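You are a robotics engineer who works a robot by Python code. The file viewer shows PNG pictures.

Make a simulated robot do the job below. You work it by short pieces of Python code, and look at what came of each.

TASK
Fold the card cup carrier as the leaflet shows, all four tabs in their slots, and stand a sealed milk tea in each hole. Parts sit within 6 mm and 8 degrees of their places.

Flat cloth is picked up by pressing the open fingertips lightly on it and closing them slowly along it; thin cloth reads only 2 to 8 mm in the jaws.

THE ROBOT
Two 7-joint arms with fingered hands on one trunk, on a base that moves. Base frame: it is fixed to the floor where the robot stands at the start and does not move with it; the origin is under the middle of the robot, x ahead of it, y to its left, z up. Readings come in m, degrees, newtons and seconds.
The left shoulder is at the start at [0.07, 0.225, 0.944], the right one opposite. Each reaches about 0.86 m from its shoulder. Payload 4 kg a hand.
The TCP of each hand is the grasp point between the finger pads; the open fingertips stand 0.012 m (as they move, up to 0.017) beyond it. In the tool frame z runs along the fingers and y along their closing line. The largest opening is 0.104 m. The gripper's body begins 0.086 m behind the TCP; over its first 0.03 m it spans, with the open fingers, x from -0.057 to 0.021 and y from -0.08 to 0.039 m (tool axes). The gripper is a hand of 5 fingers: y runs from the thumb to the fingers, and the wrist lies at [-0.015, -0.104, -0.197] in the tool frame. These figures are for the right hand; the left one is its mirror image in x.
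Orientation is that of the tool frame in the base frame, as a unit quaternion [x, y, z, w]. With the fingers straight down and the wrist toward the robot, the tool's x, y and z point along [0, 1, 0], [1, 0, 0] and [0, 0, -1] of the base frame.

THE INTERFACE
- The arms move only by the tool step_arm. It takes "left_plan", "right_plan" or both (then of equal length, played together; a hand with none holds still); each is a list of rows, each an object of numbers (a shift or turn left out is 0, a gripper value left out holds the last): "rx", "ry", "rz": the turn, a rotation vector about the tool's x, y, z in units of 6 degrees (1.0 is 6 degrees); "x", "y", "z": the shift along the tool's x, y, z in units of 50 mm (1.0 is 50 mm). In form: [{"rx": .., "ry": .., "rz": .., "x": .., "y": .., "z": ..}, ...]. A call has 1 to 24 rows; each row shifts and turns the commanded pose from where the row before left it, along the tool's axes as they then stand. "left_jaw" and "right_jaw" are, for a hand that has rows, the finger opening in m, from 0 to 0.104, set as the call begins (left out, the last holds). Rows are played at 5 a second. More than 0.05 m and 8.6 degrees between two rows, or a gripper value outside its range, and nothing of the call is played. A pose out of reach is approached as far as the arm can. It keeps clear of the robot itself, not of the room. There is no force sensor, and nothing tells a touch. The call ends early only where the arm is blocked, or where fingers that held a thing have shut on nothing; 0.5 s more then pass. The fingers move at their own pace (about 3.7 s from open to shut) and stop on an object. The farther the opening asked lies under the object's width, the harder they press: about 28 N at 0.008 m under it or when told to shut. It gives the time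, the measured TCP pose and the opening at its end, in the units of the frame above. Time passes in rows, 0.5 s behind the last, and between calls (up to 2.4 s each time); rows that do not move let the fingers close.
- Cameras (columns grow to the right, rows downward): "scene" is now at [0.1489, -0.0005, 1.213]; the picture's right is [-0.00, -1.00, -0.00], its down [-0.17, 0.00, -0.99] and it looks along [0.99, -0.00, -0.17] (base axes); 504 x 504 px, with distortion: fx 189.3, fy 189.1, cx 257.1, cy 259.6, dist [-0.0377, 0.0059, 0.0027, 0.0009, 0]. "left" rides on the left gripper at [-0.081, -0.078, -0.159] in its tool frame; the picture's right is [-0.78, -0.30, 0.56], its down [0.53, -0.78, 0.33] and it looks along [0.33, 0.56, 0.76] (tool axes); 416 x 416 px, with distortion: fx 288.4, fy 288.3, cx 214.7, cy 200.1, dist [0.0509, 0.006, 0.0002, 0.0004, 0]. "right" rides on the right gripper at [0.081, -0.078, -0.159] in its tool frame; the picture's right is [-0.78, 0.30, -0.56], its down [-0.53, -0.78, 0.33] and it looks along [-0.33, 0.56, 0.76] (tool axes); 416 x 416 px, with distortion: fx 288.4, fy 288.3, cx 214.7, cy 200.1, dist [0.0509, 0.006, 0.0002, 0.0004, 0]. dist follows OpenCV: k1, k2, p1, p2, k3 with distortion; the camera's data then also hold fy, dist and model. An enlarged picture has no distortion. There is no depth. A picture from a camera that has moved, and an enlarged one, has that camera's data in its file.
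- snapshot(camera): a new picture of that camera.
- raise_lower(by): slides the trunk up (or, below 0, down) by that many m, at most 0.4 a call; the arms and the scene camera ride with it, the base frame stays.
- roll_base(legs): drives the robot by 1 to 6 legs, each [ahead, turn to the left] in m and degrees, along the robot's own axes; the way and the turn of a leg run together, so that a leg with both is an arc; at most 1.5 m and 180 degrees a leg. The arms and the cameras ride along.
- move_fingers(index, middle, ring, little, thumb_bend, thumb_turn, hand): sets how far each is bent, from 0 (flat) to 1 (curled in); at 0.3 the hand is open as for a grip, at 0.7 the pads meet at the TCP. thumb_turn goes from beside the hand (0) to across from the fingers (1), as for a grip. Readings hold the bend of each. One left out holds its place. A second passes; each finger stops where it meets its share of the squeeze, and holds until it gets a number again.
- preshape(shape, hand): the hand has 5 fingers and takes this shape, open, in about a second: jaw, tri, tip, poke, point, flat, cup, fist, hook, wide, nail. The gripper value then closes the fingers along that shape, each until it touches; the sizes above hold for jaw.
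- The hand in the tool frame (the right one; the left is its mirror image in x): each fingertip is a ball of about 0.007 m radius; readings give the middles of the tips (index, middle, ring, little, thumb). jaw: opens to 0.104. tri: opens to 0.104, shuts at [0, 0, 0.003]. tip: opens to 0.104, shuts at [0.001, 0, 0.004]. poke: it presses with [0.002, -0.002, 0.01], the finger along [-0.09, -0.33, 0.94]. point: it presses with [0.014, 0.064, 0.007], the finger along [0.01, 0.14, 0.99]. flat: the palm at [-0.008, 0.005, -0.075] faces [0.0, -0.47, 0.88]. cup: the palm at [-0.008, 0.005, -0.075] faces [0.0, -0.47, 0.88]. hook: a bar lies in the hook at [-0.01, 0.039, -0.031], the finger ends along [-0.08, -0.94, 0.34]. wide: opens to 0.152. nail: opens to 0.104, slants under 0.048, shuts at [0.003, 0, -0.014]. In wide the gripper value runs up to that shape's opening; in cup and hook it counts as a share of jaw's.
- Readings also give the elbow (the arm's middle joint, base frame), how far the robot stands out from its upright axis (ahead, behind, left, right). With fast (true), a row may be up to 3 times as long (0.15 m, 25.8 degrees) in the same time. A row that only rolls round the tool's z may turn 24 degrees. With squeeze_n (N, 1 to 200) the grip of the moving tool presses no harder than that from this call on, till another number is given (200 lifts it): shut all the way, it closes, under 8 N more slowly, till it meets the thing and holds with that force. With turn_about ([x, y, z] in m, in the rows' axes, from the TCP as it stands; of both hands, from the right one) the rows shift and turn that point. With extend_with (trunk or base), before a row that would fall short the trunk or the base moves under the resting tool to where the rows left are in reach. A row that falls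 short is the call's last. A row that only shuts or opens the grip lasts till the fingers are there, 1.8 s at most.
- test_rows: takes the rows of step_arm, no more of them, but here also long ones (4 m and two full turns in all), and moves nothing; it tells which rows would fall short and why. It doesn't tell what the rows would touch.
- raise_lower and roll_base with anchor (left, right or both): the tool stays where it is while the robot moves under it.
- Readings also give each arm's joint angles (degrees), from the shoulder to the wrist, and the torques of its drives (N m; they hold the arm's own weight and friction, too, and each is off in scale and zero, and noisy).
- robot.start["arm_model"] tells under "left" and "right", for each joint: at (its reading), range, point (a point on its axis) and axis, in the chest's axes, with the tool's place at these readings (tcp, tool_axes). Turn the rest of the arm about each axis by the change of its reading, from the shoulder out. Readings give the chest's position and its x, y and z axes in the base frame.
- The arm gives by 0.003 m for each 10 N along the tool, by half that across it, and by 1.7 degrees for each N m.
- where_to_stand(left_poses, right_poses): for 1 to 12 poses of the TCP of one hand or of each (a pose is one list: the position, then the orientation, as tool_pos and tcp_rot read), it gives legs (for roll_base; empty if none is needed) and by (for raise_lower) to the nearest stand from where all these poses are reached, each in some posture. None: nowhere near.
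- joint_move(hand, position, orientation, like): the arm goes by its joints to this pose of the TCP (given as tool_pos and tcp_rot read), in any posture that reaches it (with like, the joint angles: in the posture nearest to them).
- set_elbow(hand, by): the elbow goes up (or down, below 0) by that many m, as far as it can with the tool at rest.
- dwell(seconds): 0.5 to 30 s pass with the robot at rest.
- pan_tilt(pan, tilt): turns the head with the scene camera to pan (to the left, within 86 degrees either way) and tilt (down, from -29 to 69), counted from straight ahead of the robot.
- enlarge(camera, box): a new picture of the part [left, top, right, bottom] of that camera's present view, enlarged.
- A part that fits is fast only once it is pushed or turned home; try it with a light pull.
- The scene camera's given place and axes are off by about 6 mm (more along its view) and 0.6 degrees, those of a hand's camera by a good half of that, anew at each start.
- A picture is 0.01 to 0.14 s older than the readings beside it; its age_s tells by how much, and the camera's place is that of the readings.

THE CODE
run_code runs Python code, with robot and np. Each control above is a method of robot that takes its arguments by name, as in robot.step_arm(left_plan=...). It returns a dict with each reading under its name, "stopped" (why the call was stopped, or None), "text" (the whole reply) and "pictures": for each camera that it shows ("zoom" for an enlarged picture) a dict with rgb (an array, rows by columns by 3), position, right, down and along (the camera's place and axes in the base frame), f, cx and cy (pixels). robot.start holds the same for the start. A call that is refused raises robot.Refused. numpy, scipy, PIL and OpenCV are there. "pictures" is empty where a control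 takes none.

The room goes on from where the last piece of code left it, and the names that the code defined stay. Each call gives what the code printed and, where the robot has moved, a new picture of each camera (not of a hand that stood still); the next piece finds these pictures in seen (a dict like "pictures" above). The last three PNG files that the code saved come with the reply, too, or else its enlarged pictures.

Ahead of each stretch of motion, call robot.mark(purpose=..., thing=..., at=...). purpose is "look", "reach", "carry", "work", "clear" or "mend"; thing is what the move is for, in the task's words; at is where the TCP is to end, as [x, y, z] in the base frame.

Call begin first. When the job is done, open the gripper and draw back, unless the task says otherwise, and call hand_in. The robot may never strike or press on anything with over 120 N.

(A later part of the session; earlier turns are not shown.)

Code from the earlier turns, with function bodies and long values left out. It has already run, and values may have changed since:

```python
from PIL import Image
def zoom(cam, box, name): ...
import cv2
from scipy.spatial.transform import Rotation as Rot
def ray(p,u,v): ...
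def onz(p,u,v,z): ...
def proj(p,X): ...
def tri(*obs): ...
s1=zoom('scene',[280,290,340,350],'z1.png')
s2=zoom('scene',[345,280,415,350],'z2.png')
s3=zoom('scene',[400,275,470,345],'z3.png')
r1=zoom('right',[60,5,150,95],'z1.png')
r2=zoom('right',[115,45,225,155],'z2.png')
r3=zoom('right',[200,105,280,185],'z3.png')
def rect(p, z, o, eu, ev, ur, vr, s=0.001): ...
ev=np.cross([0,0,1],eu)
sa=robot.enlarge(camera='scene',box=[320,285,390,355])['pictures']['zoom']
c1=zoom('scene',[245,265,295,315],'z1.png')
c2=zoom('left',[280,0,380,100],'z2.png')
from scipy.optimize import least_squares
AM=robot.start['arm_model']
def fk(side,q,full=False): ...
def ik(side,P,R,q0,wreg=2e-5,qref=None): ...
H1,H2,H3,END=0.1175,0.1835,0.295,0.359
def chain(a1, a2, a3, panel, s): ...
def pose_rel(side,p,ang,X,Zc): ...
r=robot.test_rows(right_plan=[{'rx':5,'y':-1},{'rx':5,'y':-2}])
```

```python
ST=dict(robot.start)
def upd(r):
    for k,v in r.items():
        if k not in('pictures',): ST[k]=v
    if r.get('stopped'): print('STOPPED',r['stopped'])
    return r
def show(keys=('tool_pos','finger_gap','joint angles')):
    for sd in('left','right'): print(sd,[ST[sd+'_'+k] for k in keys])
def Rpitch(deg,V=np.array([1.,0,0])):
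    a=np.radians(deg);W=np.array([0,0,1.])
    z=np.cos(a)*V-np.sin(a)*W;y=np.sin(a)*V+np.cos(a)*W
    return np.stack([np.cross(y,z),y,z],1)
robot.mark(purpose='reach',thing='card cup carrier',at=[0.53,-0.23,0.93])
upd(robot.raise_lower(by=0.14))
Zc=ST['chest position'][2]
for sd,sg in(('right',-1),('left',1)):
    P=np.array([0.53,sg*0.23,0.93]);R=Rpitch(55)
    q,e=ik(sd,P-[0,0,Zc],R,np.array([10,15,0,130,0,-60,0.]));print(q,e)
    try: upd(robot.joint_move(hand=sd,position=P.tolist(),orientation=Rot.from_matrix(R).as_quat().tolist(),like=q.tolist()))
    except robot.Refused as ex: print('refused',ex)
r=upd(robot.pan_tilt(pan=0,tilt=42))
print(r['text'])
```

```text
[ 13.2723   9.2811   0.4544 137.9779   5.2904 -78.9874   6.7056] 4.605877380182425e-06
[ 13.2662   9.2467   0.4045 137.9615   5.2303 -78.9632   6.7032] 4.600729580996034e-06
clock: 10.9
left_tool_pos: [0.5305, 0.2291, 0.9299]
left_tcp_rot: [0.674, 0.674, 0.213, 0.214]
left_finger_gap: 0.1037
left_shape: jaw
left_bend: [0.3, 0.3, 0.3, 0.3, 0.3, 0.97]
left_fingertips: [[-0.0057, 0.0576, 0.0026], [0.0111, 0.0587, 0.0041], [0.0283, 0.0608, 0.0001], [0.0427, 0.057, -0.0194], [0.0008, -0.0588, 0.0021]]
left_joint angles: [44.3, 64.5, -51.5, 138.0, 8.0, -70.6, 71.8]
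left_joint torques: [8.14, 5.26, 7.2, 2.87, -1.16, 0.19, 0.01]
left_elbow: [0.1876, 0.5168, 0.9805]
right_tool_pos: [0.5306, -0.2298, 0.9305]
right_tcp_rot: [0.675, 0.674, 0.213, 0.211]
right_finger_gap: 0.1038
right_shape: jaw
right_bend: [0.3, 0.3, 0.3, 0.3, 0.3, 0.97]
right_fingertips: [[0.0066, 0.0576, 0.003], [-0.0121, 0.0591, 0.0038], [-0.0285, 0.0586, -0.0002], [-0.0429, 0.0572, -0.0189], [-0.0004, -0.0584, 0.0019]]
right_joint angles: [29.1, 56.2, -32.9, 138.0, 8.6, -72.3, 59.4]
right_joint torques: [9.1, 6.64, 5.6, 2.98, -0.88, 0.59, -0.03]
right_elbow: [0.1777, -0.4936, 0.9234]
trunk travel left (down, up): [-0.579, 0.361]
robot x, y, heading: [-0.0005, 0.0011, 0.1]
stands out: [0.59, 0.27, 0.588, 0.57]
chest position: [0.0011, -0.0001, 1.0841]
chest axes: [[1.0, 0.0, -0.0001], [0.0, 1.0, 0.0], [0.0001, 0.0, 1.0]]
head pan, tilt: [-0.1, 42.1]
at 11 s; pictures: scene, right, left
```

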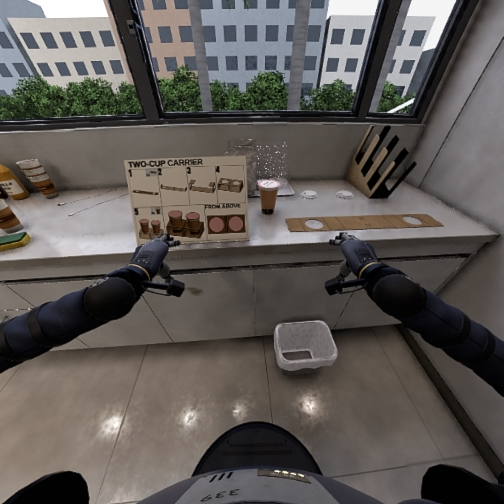

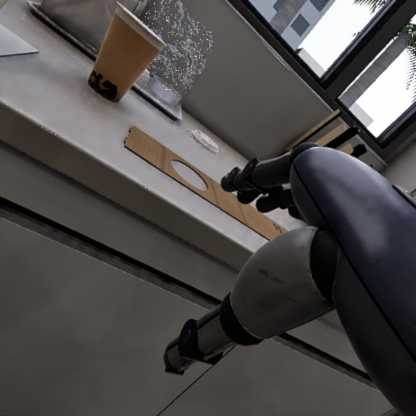

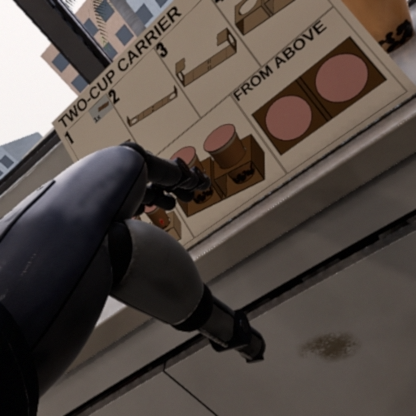

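```python
S1=dict(seen)
zoom('scene',[0,140,140,280],'z1.png')
zoom('right',[0,0,170,170],'z2.png')
zoom('scene',[200,120,320,240],'z3.png')
p=seen['scene']
print('wall',onz(p,410,328,0),onz(p,500,450,0))
print('bin',onz(p,278,357,0.31),onz(p,337,355,0.31),onz(p,306,362,0.31))
for zz in (0.1,0.2,0.3): print('base',onz(p,256,421,zz),onz(p,194,470,zz),onz(p,320,470,zz))
```

```text
wall [ 0.8179 -1.1377  0.    ] [ 0.1686 -1.2069  0.    ]
bin [ 0.5079 -0.1045  0.31  ] [ 0.5151 -0.4028  0.31  ] [ 0.4835 -0.2399  0.31  ]
base [0.2835 0.0057 0.1   ] [0.1157 0.2728 0.1   ] [ 0.1157 -0.2698  0.1   ]
base [0.2713 0.0052 0.2   ] [0.1175 0.2501 0.2   ] [ 0.1176 -0.2473  0.2   ]
base [0.2592 0.0048 0.3   ] [0.1194 0.2273 0.3   ] [ 0.1194 -0.2248  0.3   ]
at 11 s; pictures: z1.png, z2.png, z3.png
```

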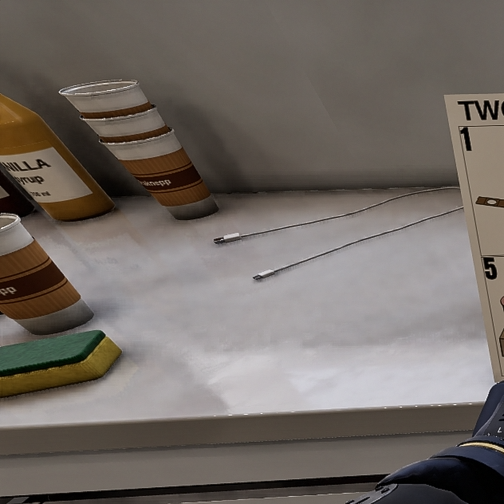

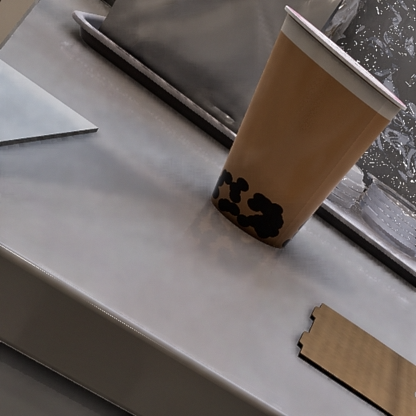

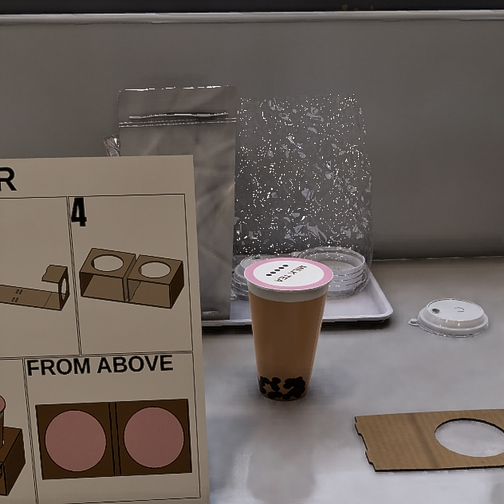

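```python
robot.mark(purpose='look',thing='sealed milk tea',at=[0.53,0.23,0.93])
r=upd(robot.pan_tilt(pan=60,tilt=30))
zoom('scene',[160,150,340,330],'z1.png')
```

```text
at 13 s; pictures: scene, z1.png
```

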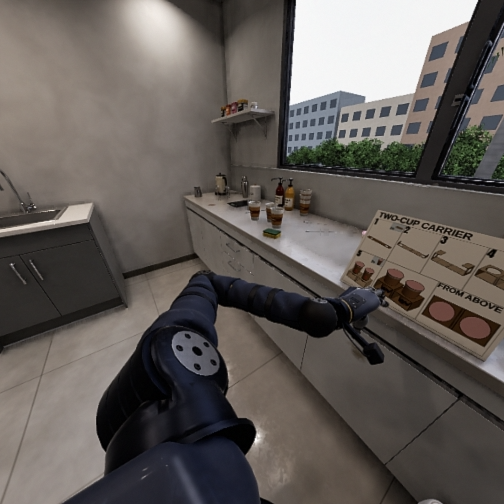

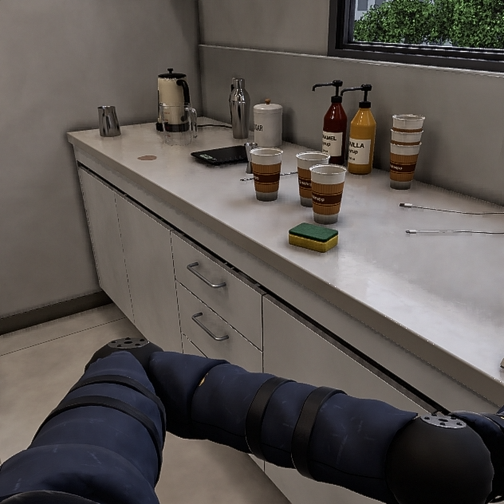

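```python
S2=dict(seen)
k1=zoom('scene',[335,200,405,270],'z1.png')
```

```text
at 13 s; pictures: z1.png
```

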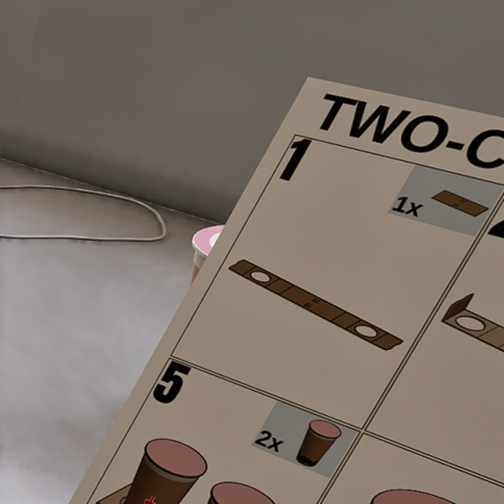

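```python
print(onz(k1,192,241,1.0))
robot.mark(purpose='reach',thing='card cup carrier',at=[0.66,-0.67,0.93])
r=upd(robot.roll_base(legs=[[0,-90],[0.38,0],[0.183,95.3]]))
r=upd(robot.pan_tilt(pan=0,tilt=42))
print(r['text'])
```

```text
[0.9034 0.5306 1.    ]
STOPPED stopped in leg 2: the robot was blocked (the scanner: something stands in an arm's way); the commanded pose is now the measured one
clock: 25.6
left_tool_pos: [0.2173, -0.8045, 0.9295]
left_tcp_rot: [0.954, -0.008, -0.002, 0.3]
left_finger_gap: 0.1037
left_shape: jaw
left_bend: [0.3, 0.3, 0.3, 0.3, 0.3, 0.97]
left_fingertips: [[-0.0057, 0.0576, 0.0026], [0.0111, 0.0587, 0.0041], [0.0283, 0.0608, 0.0001], [0.0427, 0.057, -0.0194], [0.0008, -0.0588, 0.0021]]
left_joint angles: [44.3, 64.4, -51.5, 138.0, 8.2, -70.8, 71.4]
left_joint torques: [8.22, 5.15, 6.9, 3.06, -1.19, 0.27, 0.07]
left_elbow: [0.5102, -0.466, 0.9804]
right_tool_pos: [-0.2425, -0.797, 0.9311]
right_tcp_rot: [0.953, -0.005, -0.002, 0.302]
right_finger_gap: 0.1028
right_shape: jaw
right_bend: [0.31, 0.3, 0.3, 0.3, 0.3, 0.97]
right_fingertips: [[0.0063, 0.0568, 0.0025], [-0.0121, 0.0591, 0.0038], [-0.0285, 0.0586, -0.0002], [-0.0429, 0.0572, -0.0189], [-0.0004, -0.0584, 0.0019]]
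right_joint angles: [28.9, 56.3, -32.9, 138.1, 8.4, -72.3, 59.3]
right_joint torques: [9.2, 6.51, 5.4, 2.98, -0.87, 0.56, -0.04]
right_elbow: [-0.4991, -0.442, 0.9225]
trunk travel left (down, up): [-0.578, 0.362]
robot x, y, heading: [-0.0044, -0.2756, -90.9]
stands out: [0.59, 0.27, 0.588, 0.57]
chest position: [-0.0048, -0.2717, 1.0827]
chest axes: [[-0.0155, -0.9999, -0.0001], [0.9999, -0.0155, 0.0], [0.0, -0.0001, 1.0]]
head pan, tilt: [0.0, 41.9]
at 26 s; pictures: scene, right, left
```

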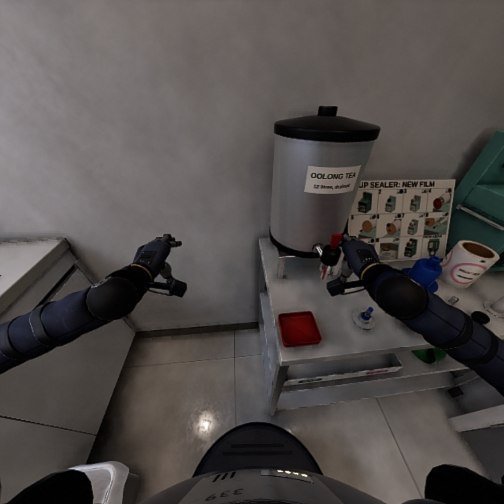

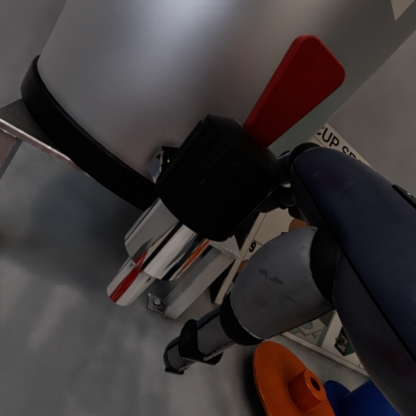

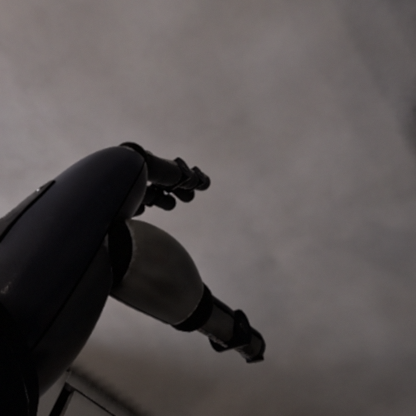

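```python
S3=dict(seen)
u1=zoom('scene',[295,215,385,305],'z1.png')
u2=zoom('scene',[250,90,504,344],'z2.png')
u3=zoom('scene',[260,260,400,400],'z3.png')
```

```text
at 26 s; pictures: z1.png, z2.png, z3.png
```

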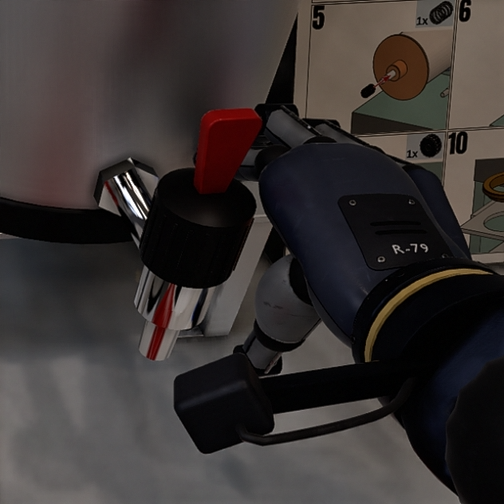

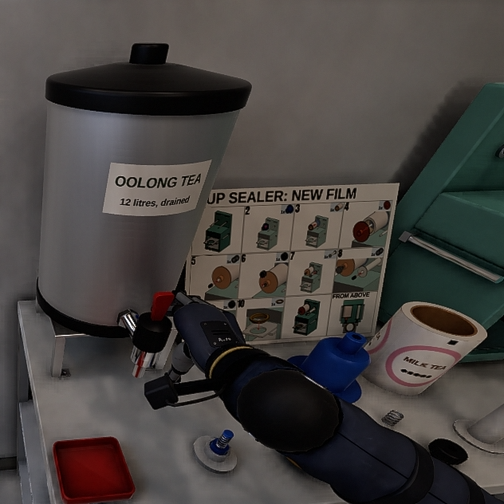

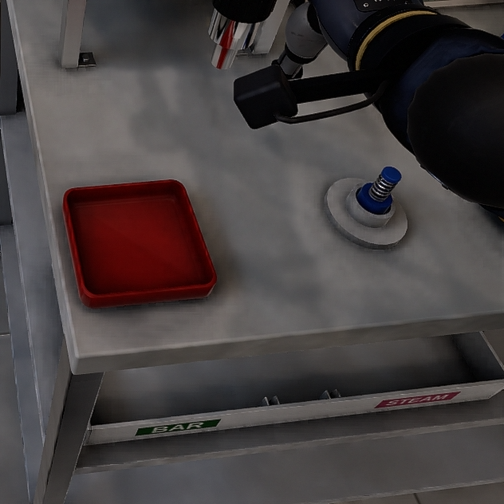

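```python
p=S3['scene'];pr=S3['right']
print('lever top',tri((u1,232,111),(pr,325,50)))
print('spout',tri((u1,154,355),(pr,118,298)))
print('foot',tri((u1,184,330),(pr,156,302)))
print('leg floor',onz(p,272,416,0),'wall',onz(p,138,337,0),onz(p,256,328,0))
for zz in (0.65,0.7,0.75,0.8): print(zz,'table corner',onz(p,280,360,zz),onz(p,259,238,zz),onz(p,430,343,zz))
for zz in (0.85,0.9): print('urn base',onz(p,271,238,zz),onz(p,305,256,zz))
print('bin',onz(p,128,465,0.31),'cab',onz(p,136,337,0.1),onz(p,95,463,0.1),'counter',onz(p,70,240,0.86))
```

```text
lever top (array([-0.2   , -0.7729,  1.0492]), [np.float64(0.0017995339580304565), np.float64(0.0017995339580304268)])
spout (array([-0.2119, -0.795 ,  0.8682]), [np.float64(0.0029606164609362385), np.float64(0.0029606164609363803)])
foot (array([-0.2943, -0.9169,  0.7637]), [np.float64(0.001291963759988656), np.float64(0.0012919637599886694)])
leg floor [-0.0887 -0.5909  0.    ] wall [ 0.8369 -1.0416  0.    ] [-0.0083 -1.1043  0.    ]
0.65 table corner [-0.0837 -0.6439  0.65  ] [-0.031  -1.3212  0.65  ] [-0.6173 -0.686   0.65  ]
0.7 table corner [-0.0777 -0.6258  0.7   ] [-0.029  -1.2508  0.7   ] [-0.5701 -0.6647  0.7   ]
0.75 table corner [-0.0717 -0.6078  0.75  ] [-0.0271 -1.1805  0.75  ] [-0.523  -0.6434  0.75  ]
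0.8 table corner [-0.0657 -0.5897  0.8   ] [-0.0252 -1.1102  0.8   ] [-0.4758 -0.622   0.8   ]
urn base [-0.0721 -1.0392  0.85  ] [-0.1876 -0.9256  0.85  ]
urn base [-0.0647 -0.9689  0.9   ] [-0.1674 -0.868   0.9   ]
bin [ 0.4618 -0.4091  0.31  ] cab [ 0.7854 -0.9929  0.1   ] [ 0.7118 -0.4146  0.1   ] counter [ 0.7516 -1.0323  0.86  ]
at 26 s; pictures: none, as the robot has not moved
```

```python
w1=zoom('scene',[20,210,160,350],'z1.png')
w2=zoom('scene',[200,290,340,430],'z2.png')
w3=zoom('scene',[50,404,150,504],'z3.png')
```

```text
at 26 s; pictures: z1.png, z2.png, z3.png
```

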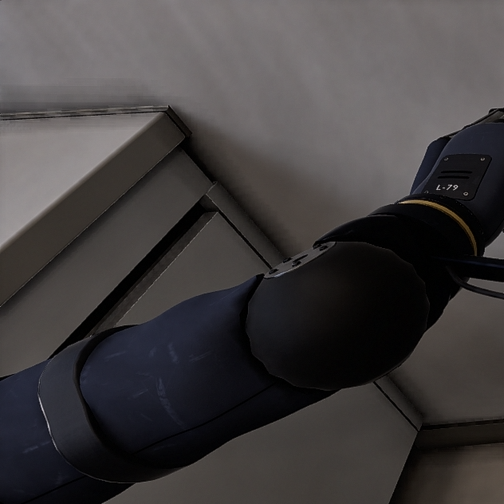

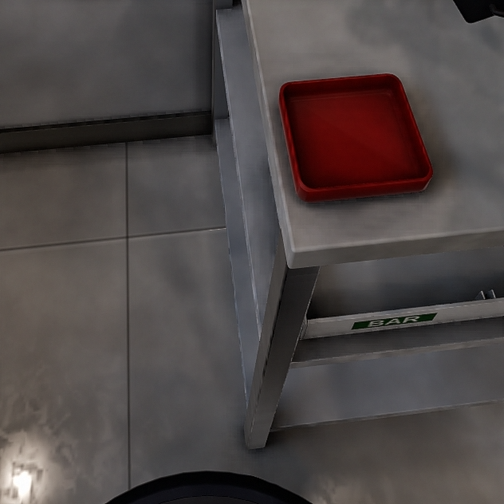

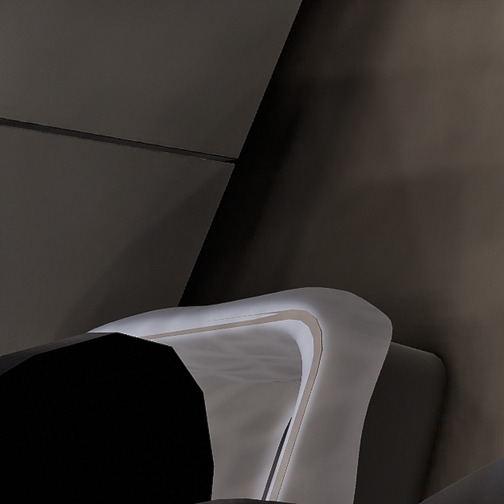

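```python
print('counter corner',onz(w1,166,112,0.861),onz(w1,0,120,0.861),onz(w1,0,248,0.861))
print('skirt',onz(w2,0,153,0),onz(w2,210,134,0),'leg',onz(w2,247,448,0),onz(w2,264,448,0),'top',onz(w2,293,251,0.76),onz(w2,500,231,0.76))
print('bin',onz(w3,312,316,0.31),onz(w3,275,498,0.31),onz(w3,390,325,0.27),onz(w3,355,498,0.27),onz(w3,440,358,0))
def sim(legs,s):
    out=[];x,y,h=s
    for d,t in legs:
        for i in range(40):
            h+=t/80;x+=d/40*np.cos(np.radians(h));y+=d/40*np.sin(np.radians(h));h+=t/80;out.append((x,y,h))
    return np.array(out)
legs=[[-0.23,0],[0,27],[0.335,0],[0,69.3]]
T=sim(legs,ST['robot x, y, heading']);print(T[-1])
def w(T,p):
    c,s=np.cos(np.radians(T[:,2])),np.sin(np.radians(T[:,2]));return np.stack([T[:,0]+c*p[0]-s*p[1],T[:,1]+s*p[0]+c*p[1]],1)
for nm,pt in dict(base=(0,0),hand=(0.59,-0.29),hand2=(0.59,-0.2),elbow=(0.16,-0.36),lelbow=(0.19,0.517),lhand=(0.59,0.29)).items():
    Pw=w(T[40:],pt)
    print(nm,{k:round(np.linalg.norm(Pw-v,axis=1).min(),3) for k,v in dict(tap=(-0.203,-0.78),urn=(-0.22,-1.02),corner=(-0.07,-0.6),bin=(0.46,-0.38)).items()},'counter',round(((np.array([0.75,-0.505])-Pw)@ev[:2]).min(),3))
```

```text
counter corner [ 0.7799 -1.0383  0.861 ] [ 0.9635 -1.0248  0.861 ] [ 0.7661 -0.8185  0.861 ]
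skirt [ 0.4061 -1.0671  0.    ] [-0.0245 -1.1021  0.    ] leg [-0.071  -0.5928  0.    ] [-0.0968 -0.5924  0.    ] top [-0.0751 -0.6009  0.76  ] [-0.2376 -0.613   0.76  ]
bin [ 0.5158 -0.4043  0.31  ] [ 0.4937 -0.3229  0.31  ] [ 0.4741 -0.3985  0.27  ] [ 0.4576 -0.3185  0.27  ] [ 0.5417 -0.374   0.    ]
[ 0.1466 -0.3465  5.4   ]
base {'tap': np.float64(0.557), 'urn': np.float64(0.767), 'corner': np.float64(0.333), 'bin': np.float64(0.315)} counter 0.586
hand {'tap': np.float64(0.104), 'urn': np.float64(0.336), 'corner': np.float64(0.099), 'bin': np.float64(0.361)} counter -0.004
hand2 {'tap': np.float64(0.139), 'urn': np.float64(0.376), 'corner': np.float64(0.064), 'bin': np.float64(0.313)} counter -0.004
elbow {'tap': np.float64(0.163), 'urn': np.float64(0.373), 'corner': np.float64(0.054), 'bin': np.float64(0.332)} counter 0.426
lelbow {'tap': np.float64(0.9), 'urn': np.float64(1.074), 'corner': np.float64(0.689), 'bin': np.float64(0.153)} counter 0.035
lhand {'tap': np.float64(0.51), 'urn': np.float64(0.635), 'corner': np.float64(0.359), 'bin': np.float64(0.09)} counter -0.072
at 26 s; pictures: none, as the robot has not moved
```

```python
robot.mark(purpose='mend',thing='way to the card cup carrier',at=[-0.24,-0.57,1.02])
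r=upd(robot.roll_base(legs=[[-0.24,0]]))
r=upd(robot.raise_lower(by=0.09))
r=upd(robot.set_elbow(hand='right',by=-0.14))
print(r['text'])
zoom('scene',[250,130,430,310],'z1.png')
```

```text
clock: 30.8
left_tool_pos: [0.2216, -0.5648, 1.0193]
left_tcp_rot: [0.954, -0.008, -0.002, 0.3]
left_finger_gap: 0.1037
left_shape: jaw
left_bend: [0.3, 0.3, 0.3, 0.3, 0.3, 0.97]
left_fingertips: [[-0.0057, 0.0576, 0.0026], [0.0111, 0.0587, 0.0041], [0.0283, 0.0608, 0.0001], [0.0427, 0.057, -0.0194], [0.0008, -0.0588, 0.0021]]
left_joint angles: [44.2, 64.3, -51.4, 138.0, 8.3, -70.9, 71.3]
left_joint torques: [7.73, 4.89, 6.99, 3.02, -1.15, 0.35, 0.11]
left_elbow: [0.5119, -0.2278, 1.0682]
right_tool_pos: [-0.2394, -0.5571, 1.0197]
right_tcp_rot: [0.954, -0.006, -0.001, 0.301]
right_finger_gap: 0.1028
right_shape: jaw
right_bend: [0.31, 0.3, 0.3, 0.3, 0.3, 0.97]
right_fingertips: [[0.0063, 0.0568, 0.0025], [-0.0121, 0.0591, 0.0038], [-0.0285, 0.0586, -0.0002], [-0.0429, 0.0572, -0.0189], [-0.0004, -0.0584, 0.0019]]
right_joint angles: [13.5, 19.0, -3.9, 138.1, 6.8, -78.0, 16.9]
right_joint torques: [8.97, 3.79, 1.75, 4.57, -0.3, 1.02, -0.03]
right_elbow: [-0.3334, -0.1892, 0.8734]
trunk travel left (down, up): [-0.668, 0.272]
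robot x, y, heading: [0.0007, -0.0295, -90.9]
stands out: [0.59, 0.27, 0.588, 0.395]
chest position: [-0.0005, -0.0305, 1.1733]
chest axes: [[-0.0155, -0.9999, -0.0001], [0.9999, -0.0155, -0.0007], [0.0007, -0.0001, 1.0]]
head pan, tilt: [0.0, 41.9]
at 31 s; pictures: scene, right, left, z1.png
```

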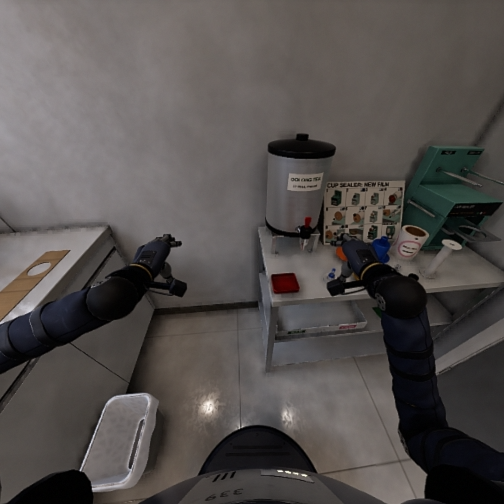

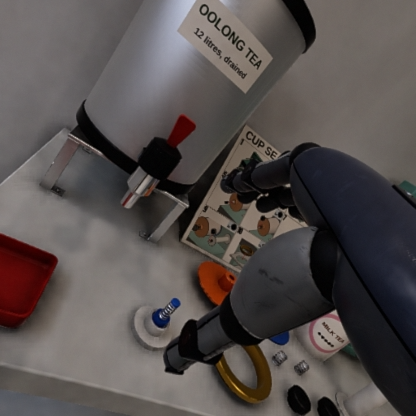

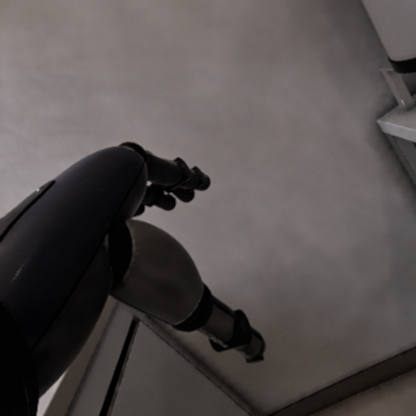

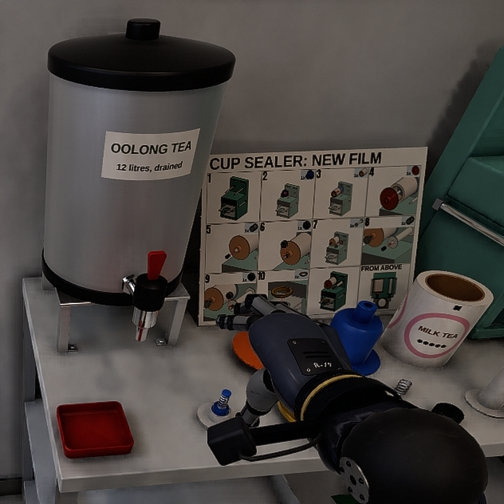

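```python
robot.mark(purpose='reach',thing='card cup carrier',at=[0.68,-0.51,1.02])
r=upd(robot.roll_base(legs=[[0,24.6],[0.33,0],[0,71.3]]))
print(r['text'])
```

```text
clock: 44.4
left_tool_pos: [0.6371, -0.0592, 1.0191]
left_tcp_rot: [0.645, 0.703, 0.222, 0.202]
left_finger_gap: 0.1037
left_shape: jaw
left_bend: [0.3, 0.3, 0.3, 0.3, 0.3, 0.97]
left_fingertips: [[-0.0057, 0.0576, 0.0026], [0.0111, 0.0587, 0.0041], [0.0283, 0.0608, 0.0001], [0.0427, 0.057, -0.0194], [0.0008, -0.0588, 0.0021]]
left_joint angles: [44.0, 64.3, -51.2, 138.1, 8.2, -70.9, 71.3]
left_joint torques: [8.67, 4.84, 6.72, 3.14, -1.21, 0.18, 0.0]
left_elbow: [0.2732, 0.1938, 1.0715]
right_tool_pos: [0.6778, -0.5156, 1.0204]
right_tcp_rot: [0.643, 0.704, 0.222, 0.203]
right_finger_gap: 0.1028
right_shape: jaw
right_bend: [0.31, 0.3, 0.3, 0.3, 0.3, 0.97]
right_fingertips: [[0.0063, 0.0568, 0.0025], [-0.0121, 0.0591, 0.0038], [-0.0285, 0.0586, -0.0002], [-0.0429, 0.0572, -0.0189], [-0.0004, -0.0584, 0.0019]]
right_joint angles: [13.6, 19.1, -4.1, 138.2, 6.6, -78.0, 17.1]
right_joint torques: [8.43, 3.25, 2.1, 4.66, -0.2, 1.17, -0.02]
right_elbow: [0.3215, -0.6488, 0.8749]
trunk travel left (down, up): [-0.668, 0.272]
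robot x, y, heading: [0.1316, -0.3283, 5.2]
stands out: [0.589, 0.27, 0.587, 0.396]
chest position: [0.1292, -0.3311, 1.1742]
chest axes: [[0.9961, 0.0877, -0.0001], [-0.0877, 0.9961, 0.0002], [0.0001, -0.0002, 1.0]]
head pan, tilt: [0.0, 41.9]
at 44 s; pictures: scene, right, left
```

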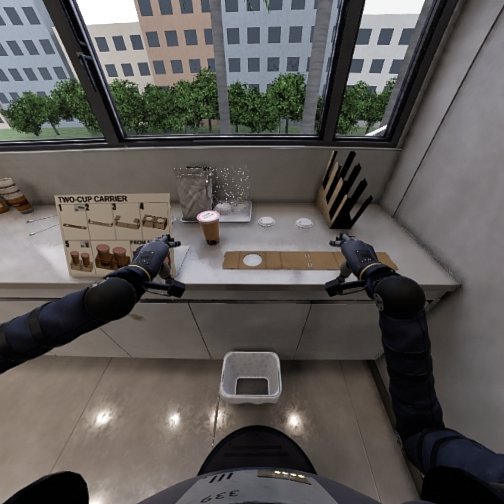

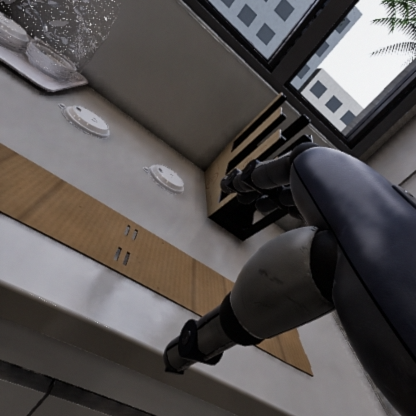

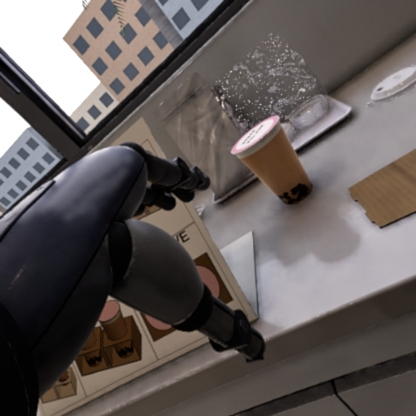

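```python
S4=dict(seen);ST4=dict(ST)
def zm(cam,box): return robot.enlarge(camera=cam,box=[int(round(b)) for b in box])['pictures']['zoom']
def sheet(ps,name,gain=1.0):
    h=max(p['rgb'].shape[0] for p in ps)
    ims=[np.pad(p['rgb'],((0,h-p['rgb'].shape[0]),(0,0),(0,0))) for p in ps]
    o=np.hstack(ims).astype(float)
    Image.fromarray(np.clip(255*(o/255)**(1/gain),0,255).astype(np.uint8)).save(name)
a1=zm('scene',[205,220,289,304]);a2=zm('scene',[275,220,359,304]);a3=zm('scene',[360,220,444,304])
sheet([a1,a2,a3],'z1.png')
b1=zm('right',[70,200,190,320]);b2=zm('right',[240,300,340,400]);b3=zm('left',[326,150,416,240])
sheet([b1,b2,b3],'z2.png')
```

```text
at 44 s; pictures: z1.png, z2.png
```

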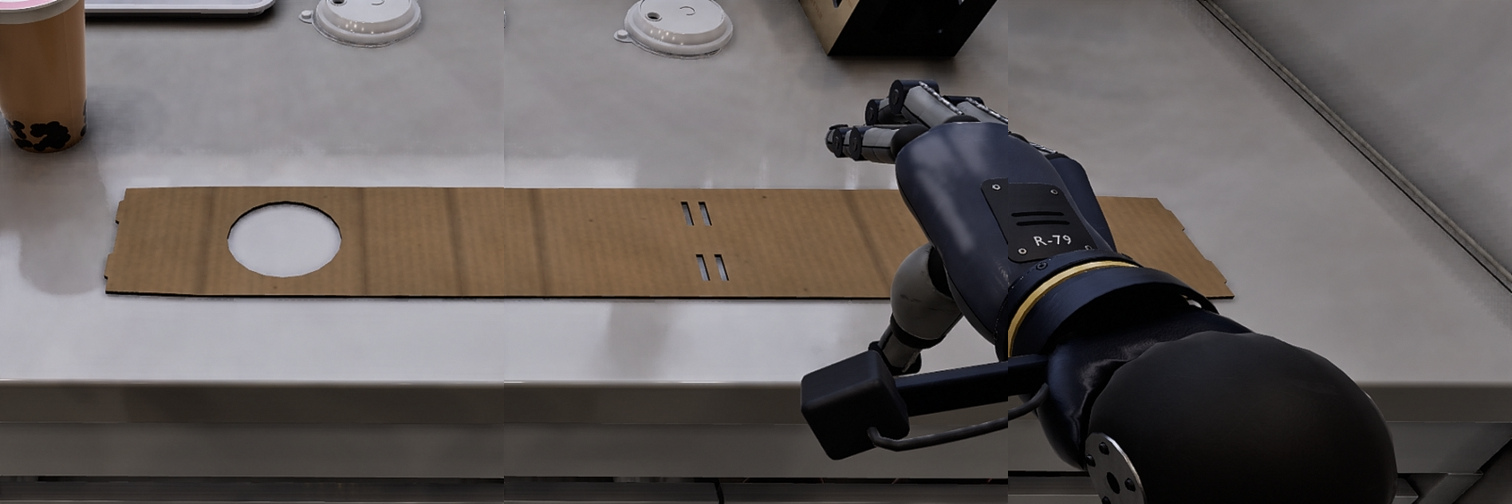

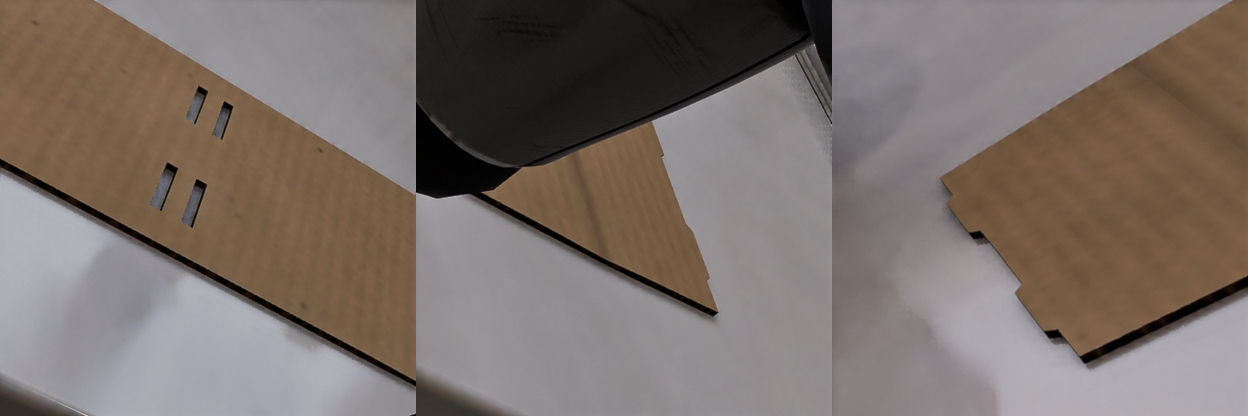

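```python
obs={'LB':[(a1,126,188.5),(b3,940.5-832,177.5)],'LF':[(a1,105,291),(b3,1084-832,357)],
'RF':[(a3,1234.5-1008,296),(b2,718-416,311.5)],
'sLB':[(a2,687.5-504,213.5),(b1,197,105.5)],'sRB':[(a2,705.5-504,213.5),(b1,222.5,121)],
'sLF':[(a2,703-504,267.5),(b1,163.5,187)],'sRF':[(a2,721.5-504,267.5),(b1,194.5,204)],
'dotB':[(a2,764-504,197),(b1,320,151)],'dotF':[(a2,807-504,289),(b1,303,306)]}
for k,o in obs.items():
    X,e=tri(*o);print(k,X,round(e[0],4),[onz(*oo,0.864) for oo in o])
print('edge',onz(a1,20,380,0.861),onz(a1,480,381,0.861),onz(a2,280,381.5,0.861),onz(a3,480,385,0.861))
print('edge hand',onz(b1,0,374,0.861),onz(b1,90,412,0.861))
print('wall',onz(a3,195,0,0.861),onz(a3,500,265,0.861))
print('leaflet',onz(S4['left'],258,318,0.861),onz(S4['left'],253,232,0.861))
```

```text
LB [ 0.8728 -0.1343  0.8783] 0.0008 [array([ 0.8908, -0.1283,  0.864 ]), array([ 0.8957, -0.1339,  0.864 ])]
LF [ 0.7676 -0.1431  0.8809] 0.0004 [array([ 0.7848, -0.137 ,  0.864 ]), array([ 0.7879, -0.1428,  0.864 ])]
RF [ 0.8121 -0.8137  0.8848] 0.0051 [array([ 0.8422, -0.8359,  0.864 ]), array([ 0.8316, -0.8442,  0.864 ])]
sLB [ 0.9292 -0.4839  0.8368] 0.0025 [array([ 0.8941, -0.4737,  0.864 ]), array([ 0.8902, -0.4822,  0.864 ])]
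sRB [ 0.9311 -0.4978  0.8361] 0.0026 [array([ 0.8953, -0.4865,  0.864 ]), array([ 0.8907, -0.4947,  0.864 ])]
sLF [ 0.8791 -0.4904  0.8275] 0.0013 [array([ 0.8379, -0.4783,  0.864 ]), array([ 0.8327, -0.4858,  0.864 ])]
sRF [ 0.8857 -0.5059  0.8229] 0.0018 [array([ 0.839 , -0.4909,  0.864 ]), array([ 0.8337, -0.4988,  0.864 ])]
dotB [ 0.9514 -0.5459  0.8388] 0.0042 [array([ 0.9178, -0.5312,  0.864 ]), array([ 0.913 , -0.5407,  0.864 ])]
dotF [ 0.8801 -0.5708  0.8112] 0.0029 [array([ 0.8229, -0.545 ,  0.864 ]), array([ 0.8158, -0.5515,  0.864 ])]
edge [ 0.7068 -0.1014  0.861 ] [ 0.7308 -0.3821  0.861 ] [ 0.7419 -0.5173  0.861 ] [ 0.7752 -0.9624  0.861 ]
edge hand [ 0.7313 -0.4707  0.861 ] [ 0.7342 -0.4975  0.861 ]
wall [ 1.2751 -1.0044  0.861 ] [ 0.8959 -1.0501  0.861 ]
leaflet [0.7328 0.0259 0.861 ] [0.9223 0.0394 0.861 ]
at 44 s; pictures: none, as the robot has not moved
```

```python
OB=[] # (cam, stand, pic, id, u, v)
def add(cam,st,p,**kw):
    for k,(u,v) in kw.items(): OB.append((cam,st,p,k,u,v))
add('scene',0,s1,LB=(66,182),LF=(126,288))
add('right',0,r1,LB=(196,71),LF=(59,221))
add('scene',0,s2,sLB=(167,217),sRB=(187,216),sLF=(233,260),sRF=(254,259),dotB=(236,201),dotF=(370,272))
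add('right',0,r3,sLB=(228,176),sRB=(250,193),sLF=(201,272),sRF=(224,289),dotB=(336,221),dotL=(94,93))
add('scene',0,s3,RB=(259,211),RF=(445,283))
add('scene',0,c1,xc1=(192,125),xc2=(231,111));add('left',0,c2,xc1=(136,96),xc2=(146,30))
for k,o in obs.items():
    for p,u,v in o: OB.append(('scene' if p['rgb'].shape[0]==504 else ('left' if p is b3 else 'right'),1,p,k,u,v))
add('scene',1,a3,RB=(149,198));add('scene',1,a2,dotL=(86,221));add('right',1,b1,dotL=(15,42))
CAL={c:np.zeros(6) for c in('scene','left','right')}
def cor(p,cam,c=None):
    c=CAL[cam] if c is None else c
    R=np.stack([p['right'],p['down'],p['along']],1);R2=R@cv2.Rodrigues(c[3:6])[0]
    q=dict(p);q['position']=np.array(p['position'])+R@c[:3];q['right'],q['down'],q['along']=R2.T;return q
e1=zm('right',[150,315,230,395]);e2=zm('right',[210,145,290,225]);e3=zm('left',[200,295,280,375]);e4=zm('left',[140,140,220,220])
sheet([e1,e2,e3,e4],'z1.png',1.8)
def pose(sd,st=None):
    st=ST if st is None else st
    return np.array(st[sd+'_tool_pos']),Rot.from_quat(st[sd+'_tcp_rot']).as_matrix()
def tips(sd,st=None):
    st=ST if st is None else st
    P,R=pose(sd,st);return P+np.array(st[sd+'_fingertips'])@R.T
def drawtips(p,cam):
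    p=cor(p,cam);im=p['rgb'].copy()
    for sd in('left','right'):
        for X in tips(sd):
            d=(X-p['position'])@p['along']
            if d<0.02: continue
            u,v=proj(p,X)[0]
            if abs(u)<2000 and abs(v)<2000: cv2.circle(im,(int(u),int(v)),int(p['f']*0.007/d),(0,255,0),1)
    return dict(p,rgb=im)
sheet([drawtips(e1,'right'),drawtips(e2,'right'),drawtips(e3,'left'),drawtips(e4,'left')],'z1.png',1.8)
e5=zm('scene',[320,222,380,282]);e6=zm('scene',[130,222,190,282])
sheet([drawtips(e6,'scene'),drawtips(e5,'scene')],'z2.png',1.8)
```

```text
at 44 s; pictures: z1.png, z2.png
```

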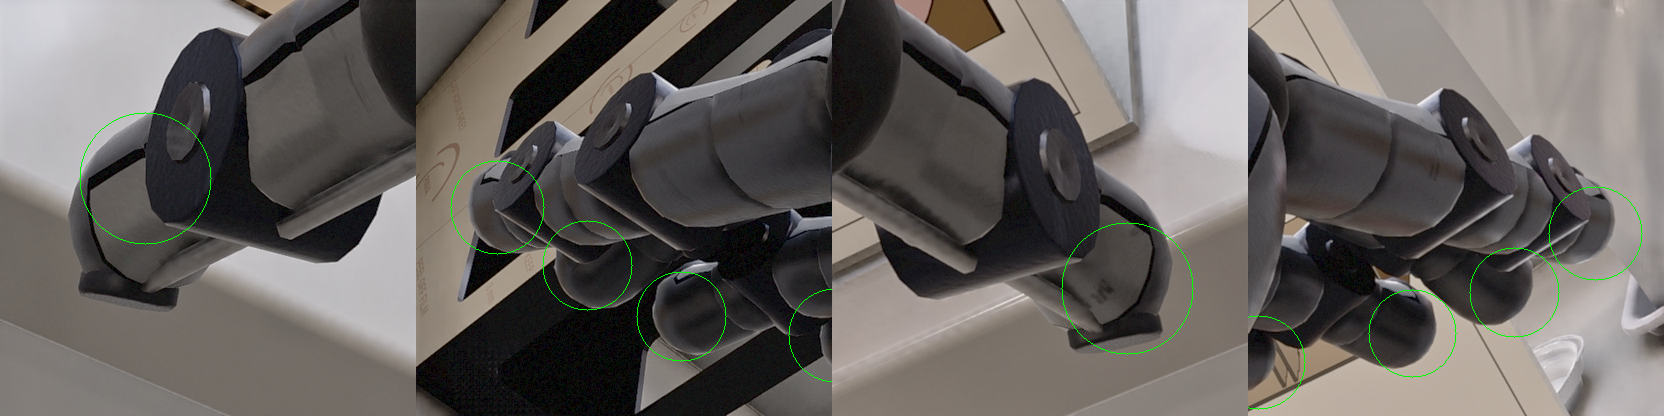

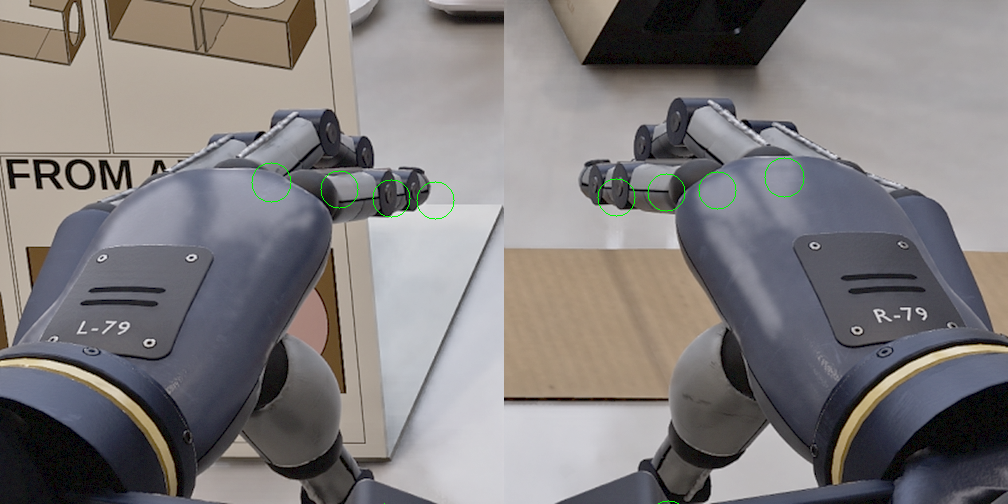

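```python
HB=[] # (cam,pic,side,(P,R),id or known tool xyz(right-hand convention),u,v,sigma px)
def addh(cam,p,sd,pt,u,v,sig=2.0): HB.append((cam,p,sd,pose(sd),pt,u,v,sig))
I_,M_,R_=(0.0061,0.0574,0.0027),(-0.0115,0.059,0.004),(-0.0284,0.0597,0.0)
addh('scene',e5,'right',I_,93,181);addh('scene',e6,'left',I_,411,185)
for pt,a,b in((I_,(99,205),(321,221)),(M_,(183,263),(240,281)),(R_,(280,310),(144,323))):
    addh('right',e2,'right',pt,*a,4);addh('left',e4,'left',pt,*b,4)
addh('right',e1,'right',(-0.0005,-0.0587,0.002),137,205,15);addh('left',e3,'left',(-0.0005,-0.0587,0.002),274,255,15)
addh('right',e1,'right','th',187,121);addh('left',e3,'left','th',228,163)
for nm,a,b in(('p1',(310,245.5),(191,258)),('p2',(399,244),(102,258)),('p3',(353,330),(150,343))):
    addh('scene',e5,'right',nm,*a,1.5);addh('scene',e6,'left',nm,*b,1.5)
HP0={'th':(0.008,-0.058,-0.02),'p1':(0.0,0.02,-0.095),'p2':(-0.027,0.02,-0.095),'p3':(0,-0.003,-0.118)}
ZPRIOR=[0.864,0.02]
def BA():
    ids=sorted({o[3] for o in OB});hids=sorted({h[4] for h in HB if isinstance(h[4],str)})
    x0=[np.zeros(18),np.zeros(3),[0.864]]
    for k in ids:
        o=[o for o in OB if o[3]==k][0];x0.append(onz(o[2],o[4],o[5],1.0 if k[0]=='x' else 0.864))
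    for k in hids:x0.append(HP0[k])
    x0=np.concatenate(x0)
    def unpack(x):
        cal={c:x[6*i:6*i+6] for i,c in enumerate(('scene','left','right'))}
        pts={k:x[22+3*i:25+3*i] for i,k in enumerate(ids)};n=22+3*len(ids)
        return cal,x[18:21],x[21],pts,{k:x[n+3*i:n+3*i+3] for i,k in enumerate(hids)}
    def f(x):
        cal,od,z0,pts,hp=unpack(x);r=[]
        r+=list(cal['scene']/np.array([.005,.005,.008,.008,.008,.008]))
        for c in('left','right'): r+=list(cal[c]/np.array([.0025,.0025,.004,.005,.005,.005]))
        r+=list(od/np.array([.02,.02,.02]));r.append((z0-ZPRIOR[0])/ZPRIOR[1])
        for k in ids:
            if k[0]!='x': r.append((pts[k][2]-z0)/0.0002)
        for k in hids: r+=list((hp[k]-HP0[k])/0.02)
        for cam,st,p,k,u,v in OB:
            X=pts[k].copy()
            if st==0: X[:2]+=od[:2]+od[2]*np.array([-(X[1]+0.5),X[0]-0.87])
            r+=list((proj(cor(p,cam,cal[cam]),X)[0]-[u,v])/1.5)
        for cam,p,sd,(P,R),pt,u,v,sig in HB:
            t=np.array(hp[pt] if isinstance(pt,str) else pt)*([1,1,1] if sd=='right' else [-1,1,1])
            r+=list((proj(cor(p,cam,cal[cam]),P+R@t)[0]-[u,v])/sig)
        return np.array(r)
    s=least_squares(f,x0,x_scale=0.01,loss='soft_l1',f_scale=2);cal,od,z0,pts,hp=unpack(s.x)
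    sd=np.sqrt(np.diag(np.linalg.inv(s.jac.T@s.jac)))
    print('cost',s.cost,len(s.fun),'z0',z0,sd[21],'od',od);print(cal,sd[:18],hp)
    CAL.update(cal);return pts,hp
pts,hp=BA();print(pts)
```

```text
cost 57.488721532343085 167 z0 0.8635609294162591 0.0009677200330252684 od [ 0.003  -0.0004 -0.0027]
{'scene': array([0.0025, 0.0073, 0.0038, 0.0039, 0.0086, 0.0059]), 'left': array([ 0.0023,  0.002 , -0.0029,  0.0001,  0.0074, -0.0005]), 'right': array([-0.0013, -0.0015,  0.0058, -0.008 , -0.0019, -0.0034])} [0.0012 0.0024 0.001  0.0037 0.002  0.0006 0.0008 0.0008 0.0011 0.003
 0.0032 0.0028 0.0006 0.0007 0.0007 0.0027 0.0023 0.0016] {'p1': array([-0.0115,  0.0037, -0.097 ]), 'p2': array([-0.0371,  0.004 , -0.0968]), 'p3': array([-0.0081, -0.0256, -0.1175]), 'th': array([ 0.0089, -0.0529, -0.0169])}
{'LB': array([ 0.8866, -0.1394,  0.8635]), 'LF': array([ 0.7808, -0.1473,  0.8635]), 'RB': array([ 0.938 , -0.834 ,  0.8636]), 'RF': array([ 0.8314, -0.8406,  0.8636]), 'dotB': array([ 0.91  , -0.5399,  0.8636]), 'dotF': array([ 0.8151, -0.5514,  0.8636]), 'dotL': array([ 0.8709, -0.4116,  0.8635]), 'sLB': array([ 0.8873, -0.4824,  0.8636]), 'sLF': array([ 0.8314, -0.4861,  0.8636]), 'sRB': array([ 0.8879, -0.4949,  0.8636]), 'sRF': array([ 0.8322, -0.4987,  0.8636]), 'xc1': array([ 0.9438, -0.0423,  0.9964]), 'xc2': array([ 0.9715, -0.0613,  0.9955])}
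at 44 s; pictures: none, as the robot has not moved
```

```python
z=0.8635
C0=np.mean([pts[k] for k in('sLB','sLF','sRB','sRF')],0);eu=pts['RB']+pts['RF']-pts['LB']-pts['LF'];eu[2]=0;eu/=np.linalg.norm(eu);ev=np.cross([0,0,1],eu)
print(C0,eu,np.degrees(np.arctan2(ev[1],ev[0])))
def uv(X): return np.array([(X-C0)@eu,(X-C0)@ev,X[2]])
print({k:uv(v)[:2] for k,v in pts.items()})
rows=[]
for grp in ([('scene',p) for p in(s1,sa,s2,s3)],[('scene',p) for p in(a1,a2,a3)],[('right',p) for p in(r1,r2,r3)],[('right',b1),('right',b2),('left',b3)]):
    out=None
    for cam,p in grp:
        im=rect(cor(p,cam),z,C0,eu,ev,[-0.4,0.4],[-0.07,0.07],0.0005)[:280,:1600]
        if out is None: out=im.copy()
        m=cv2.erode((im.sum(2)>0).astype(np.uint8),np.ones((5,5)))>0; out[m]=im[m]
    rows.append(out)
o=np.clip(np.vstack(rows)*1.5,0,255).astype(np.uint8)
for k in range(0,1600,100):
    cv2.line(o,(k,550),(k,570),(255,0,0),1); cv2.putText(o,str(int(k/2-400)),(k+2,565),0,0.4,(0,0,255))
Image.fromarray(o).save('z1.png')
print('edge',[uv(onz(cor(p,'scene'),u,v,0.8605)) for p,u,v in((a1,20,380),(a1,480,381),(a2,280,381.5),(a3,480,385))])
print('edge hand',uv(onz(cor(b1,'right'),0,374,0.8605)))
print('wall',uv(onz(cor(a3,'scene'),500,265,0.8605)),'leaflet',uv(onz(cor(S4['left'],'left'),258,318,0.861)),'robot',uv(np.array(ST['chest position'])))
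```

```text
[ 0.8597 -0.4905  0.8636] [ 0.0732 -0.9973  0.    ] 4.199563220209233
{'LB': array([-0.3483,  0.0526]), 'LF': array([-0.3481, -0.0535]), 'RB': array([0.3483, 0.0529]), 'RF': array([ 0.3471, -0.0539]), 'dotB': array([0.0529, 0.0465]), 'dotF': array([ 0.0575, -0.049 ]), 'dotL': array([-0.0779,  0.0169]), 'sLB': array([-0.0061,  0.0281]), 'sLF': array([-0.0065, -0.0279]), 'sRB': array([0.0064, 0.0278]), 'sRF': array([ 0.0062, -0.028 ]), 'xc1': array([-0.4409,  0.1167]), 'xc2': array([-0.4199,  0.1429])}
edge [array([-0.3893, -0.1273,  0.8605]), array([-0.1107, -0.1265,  0.8605]), array([ 0.0236, -0.1266,  0.8605]), array([ 0.4661, -0.1301,  0.8605])]
edge hand [-0.0286 -0.1251  0.8605]
wall [ 0.5634 -0.0176  0.8605] leaflet [-0.5181 -0.0958  0.861 ] robot [-0.2125 -0.7169  1.1742]
at 44 s; pictures: z1.png
```

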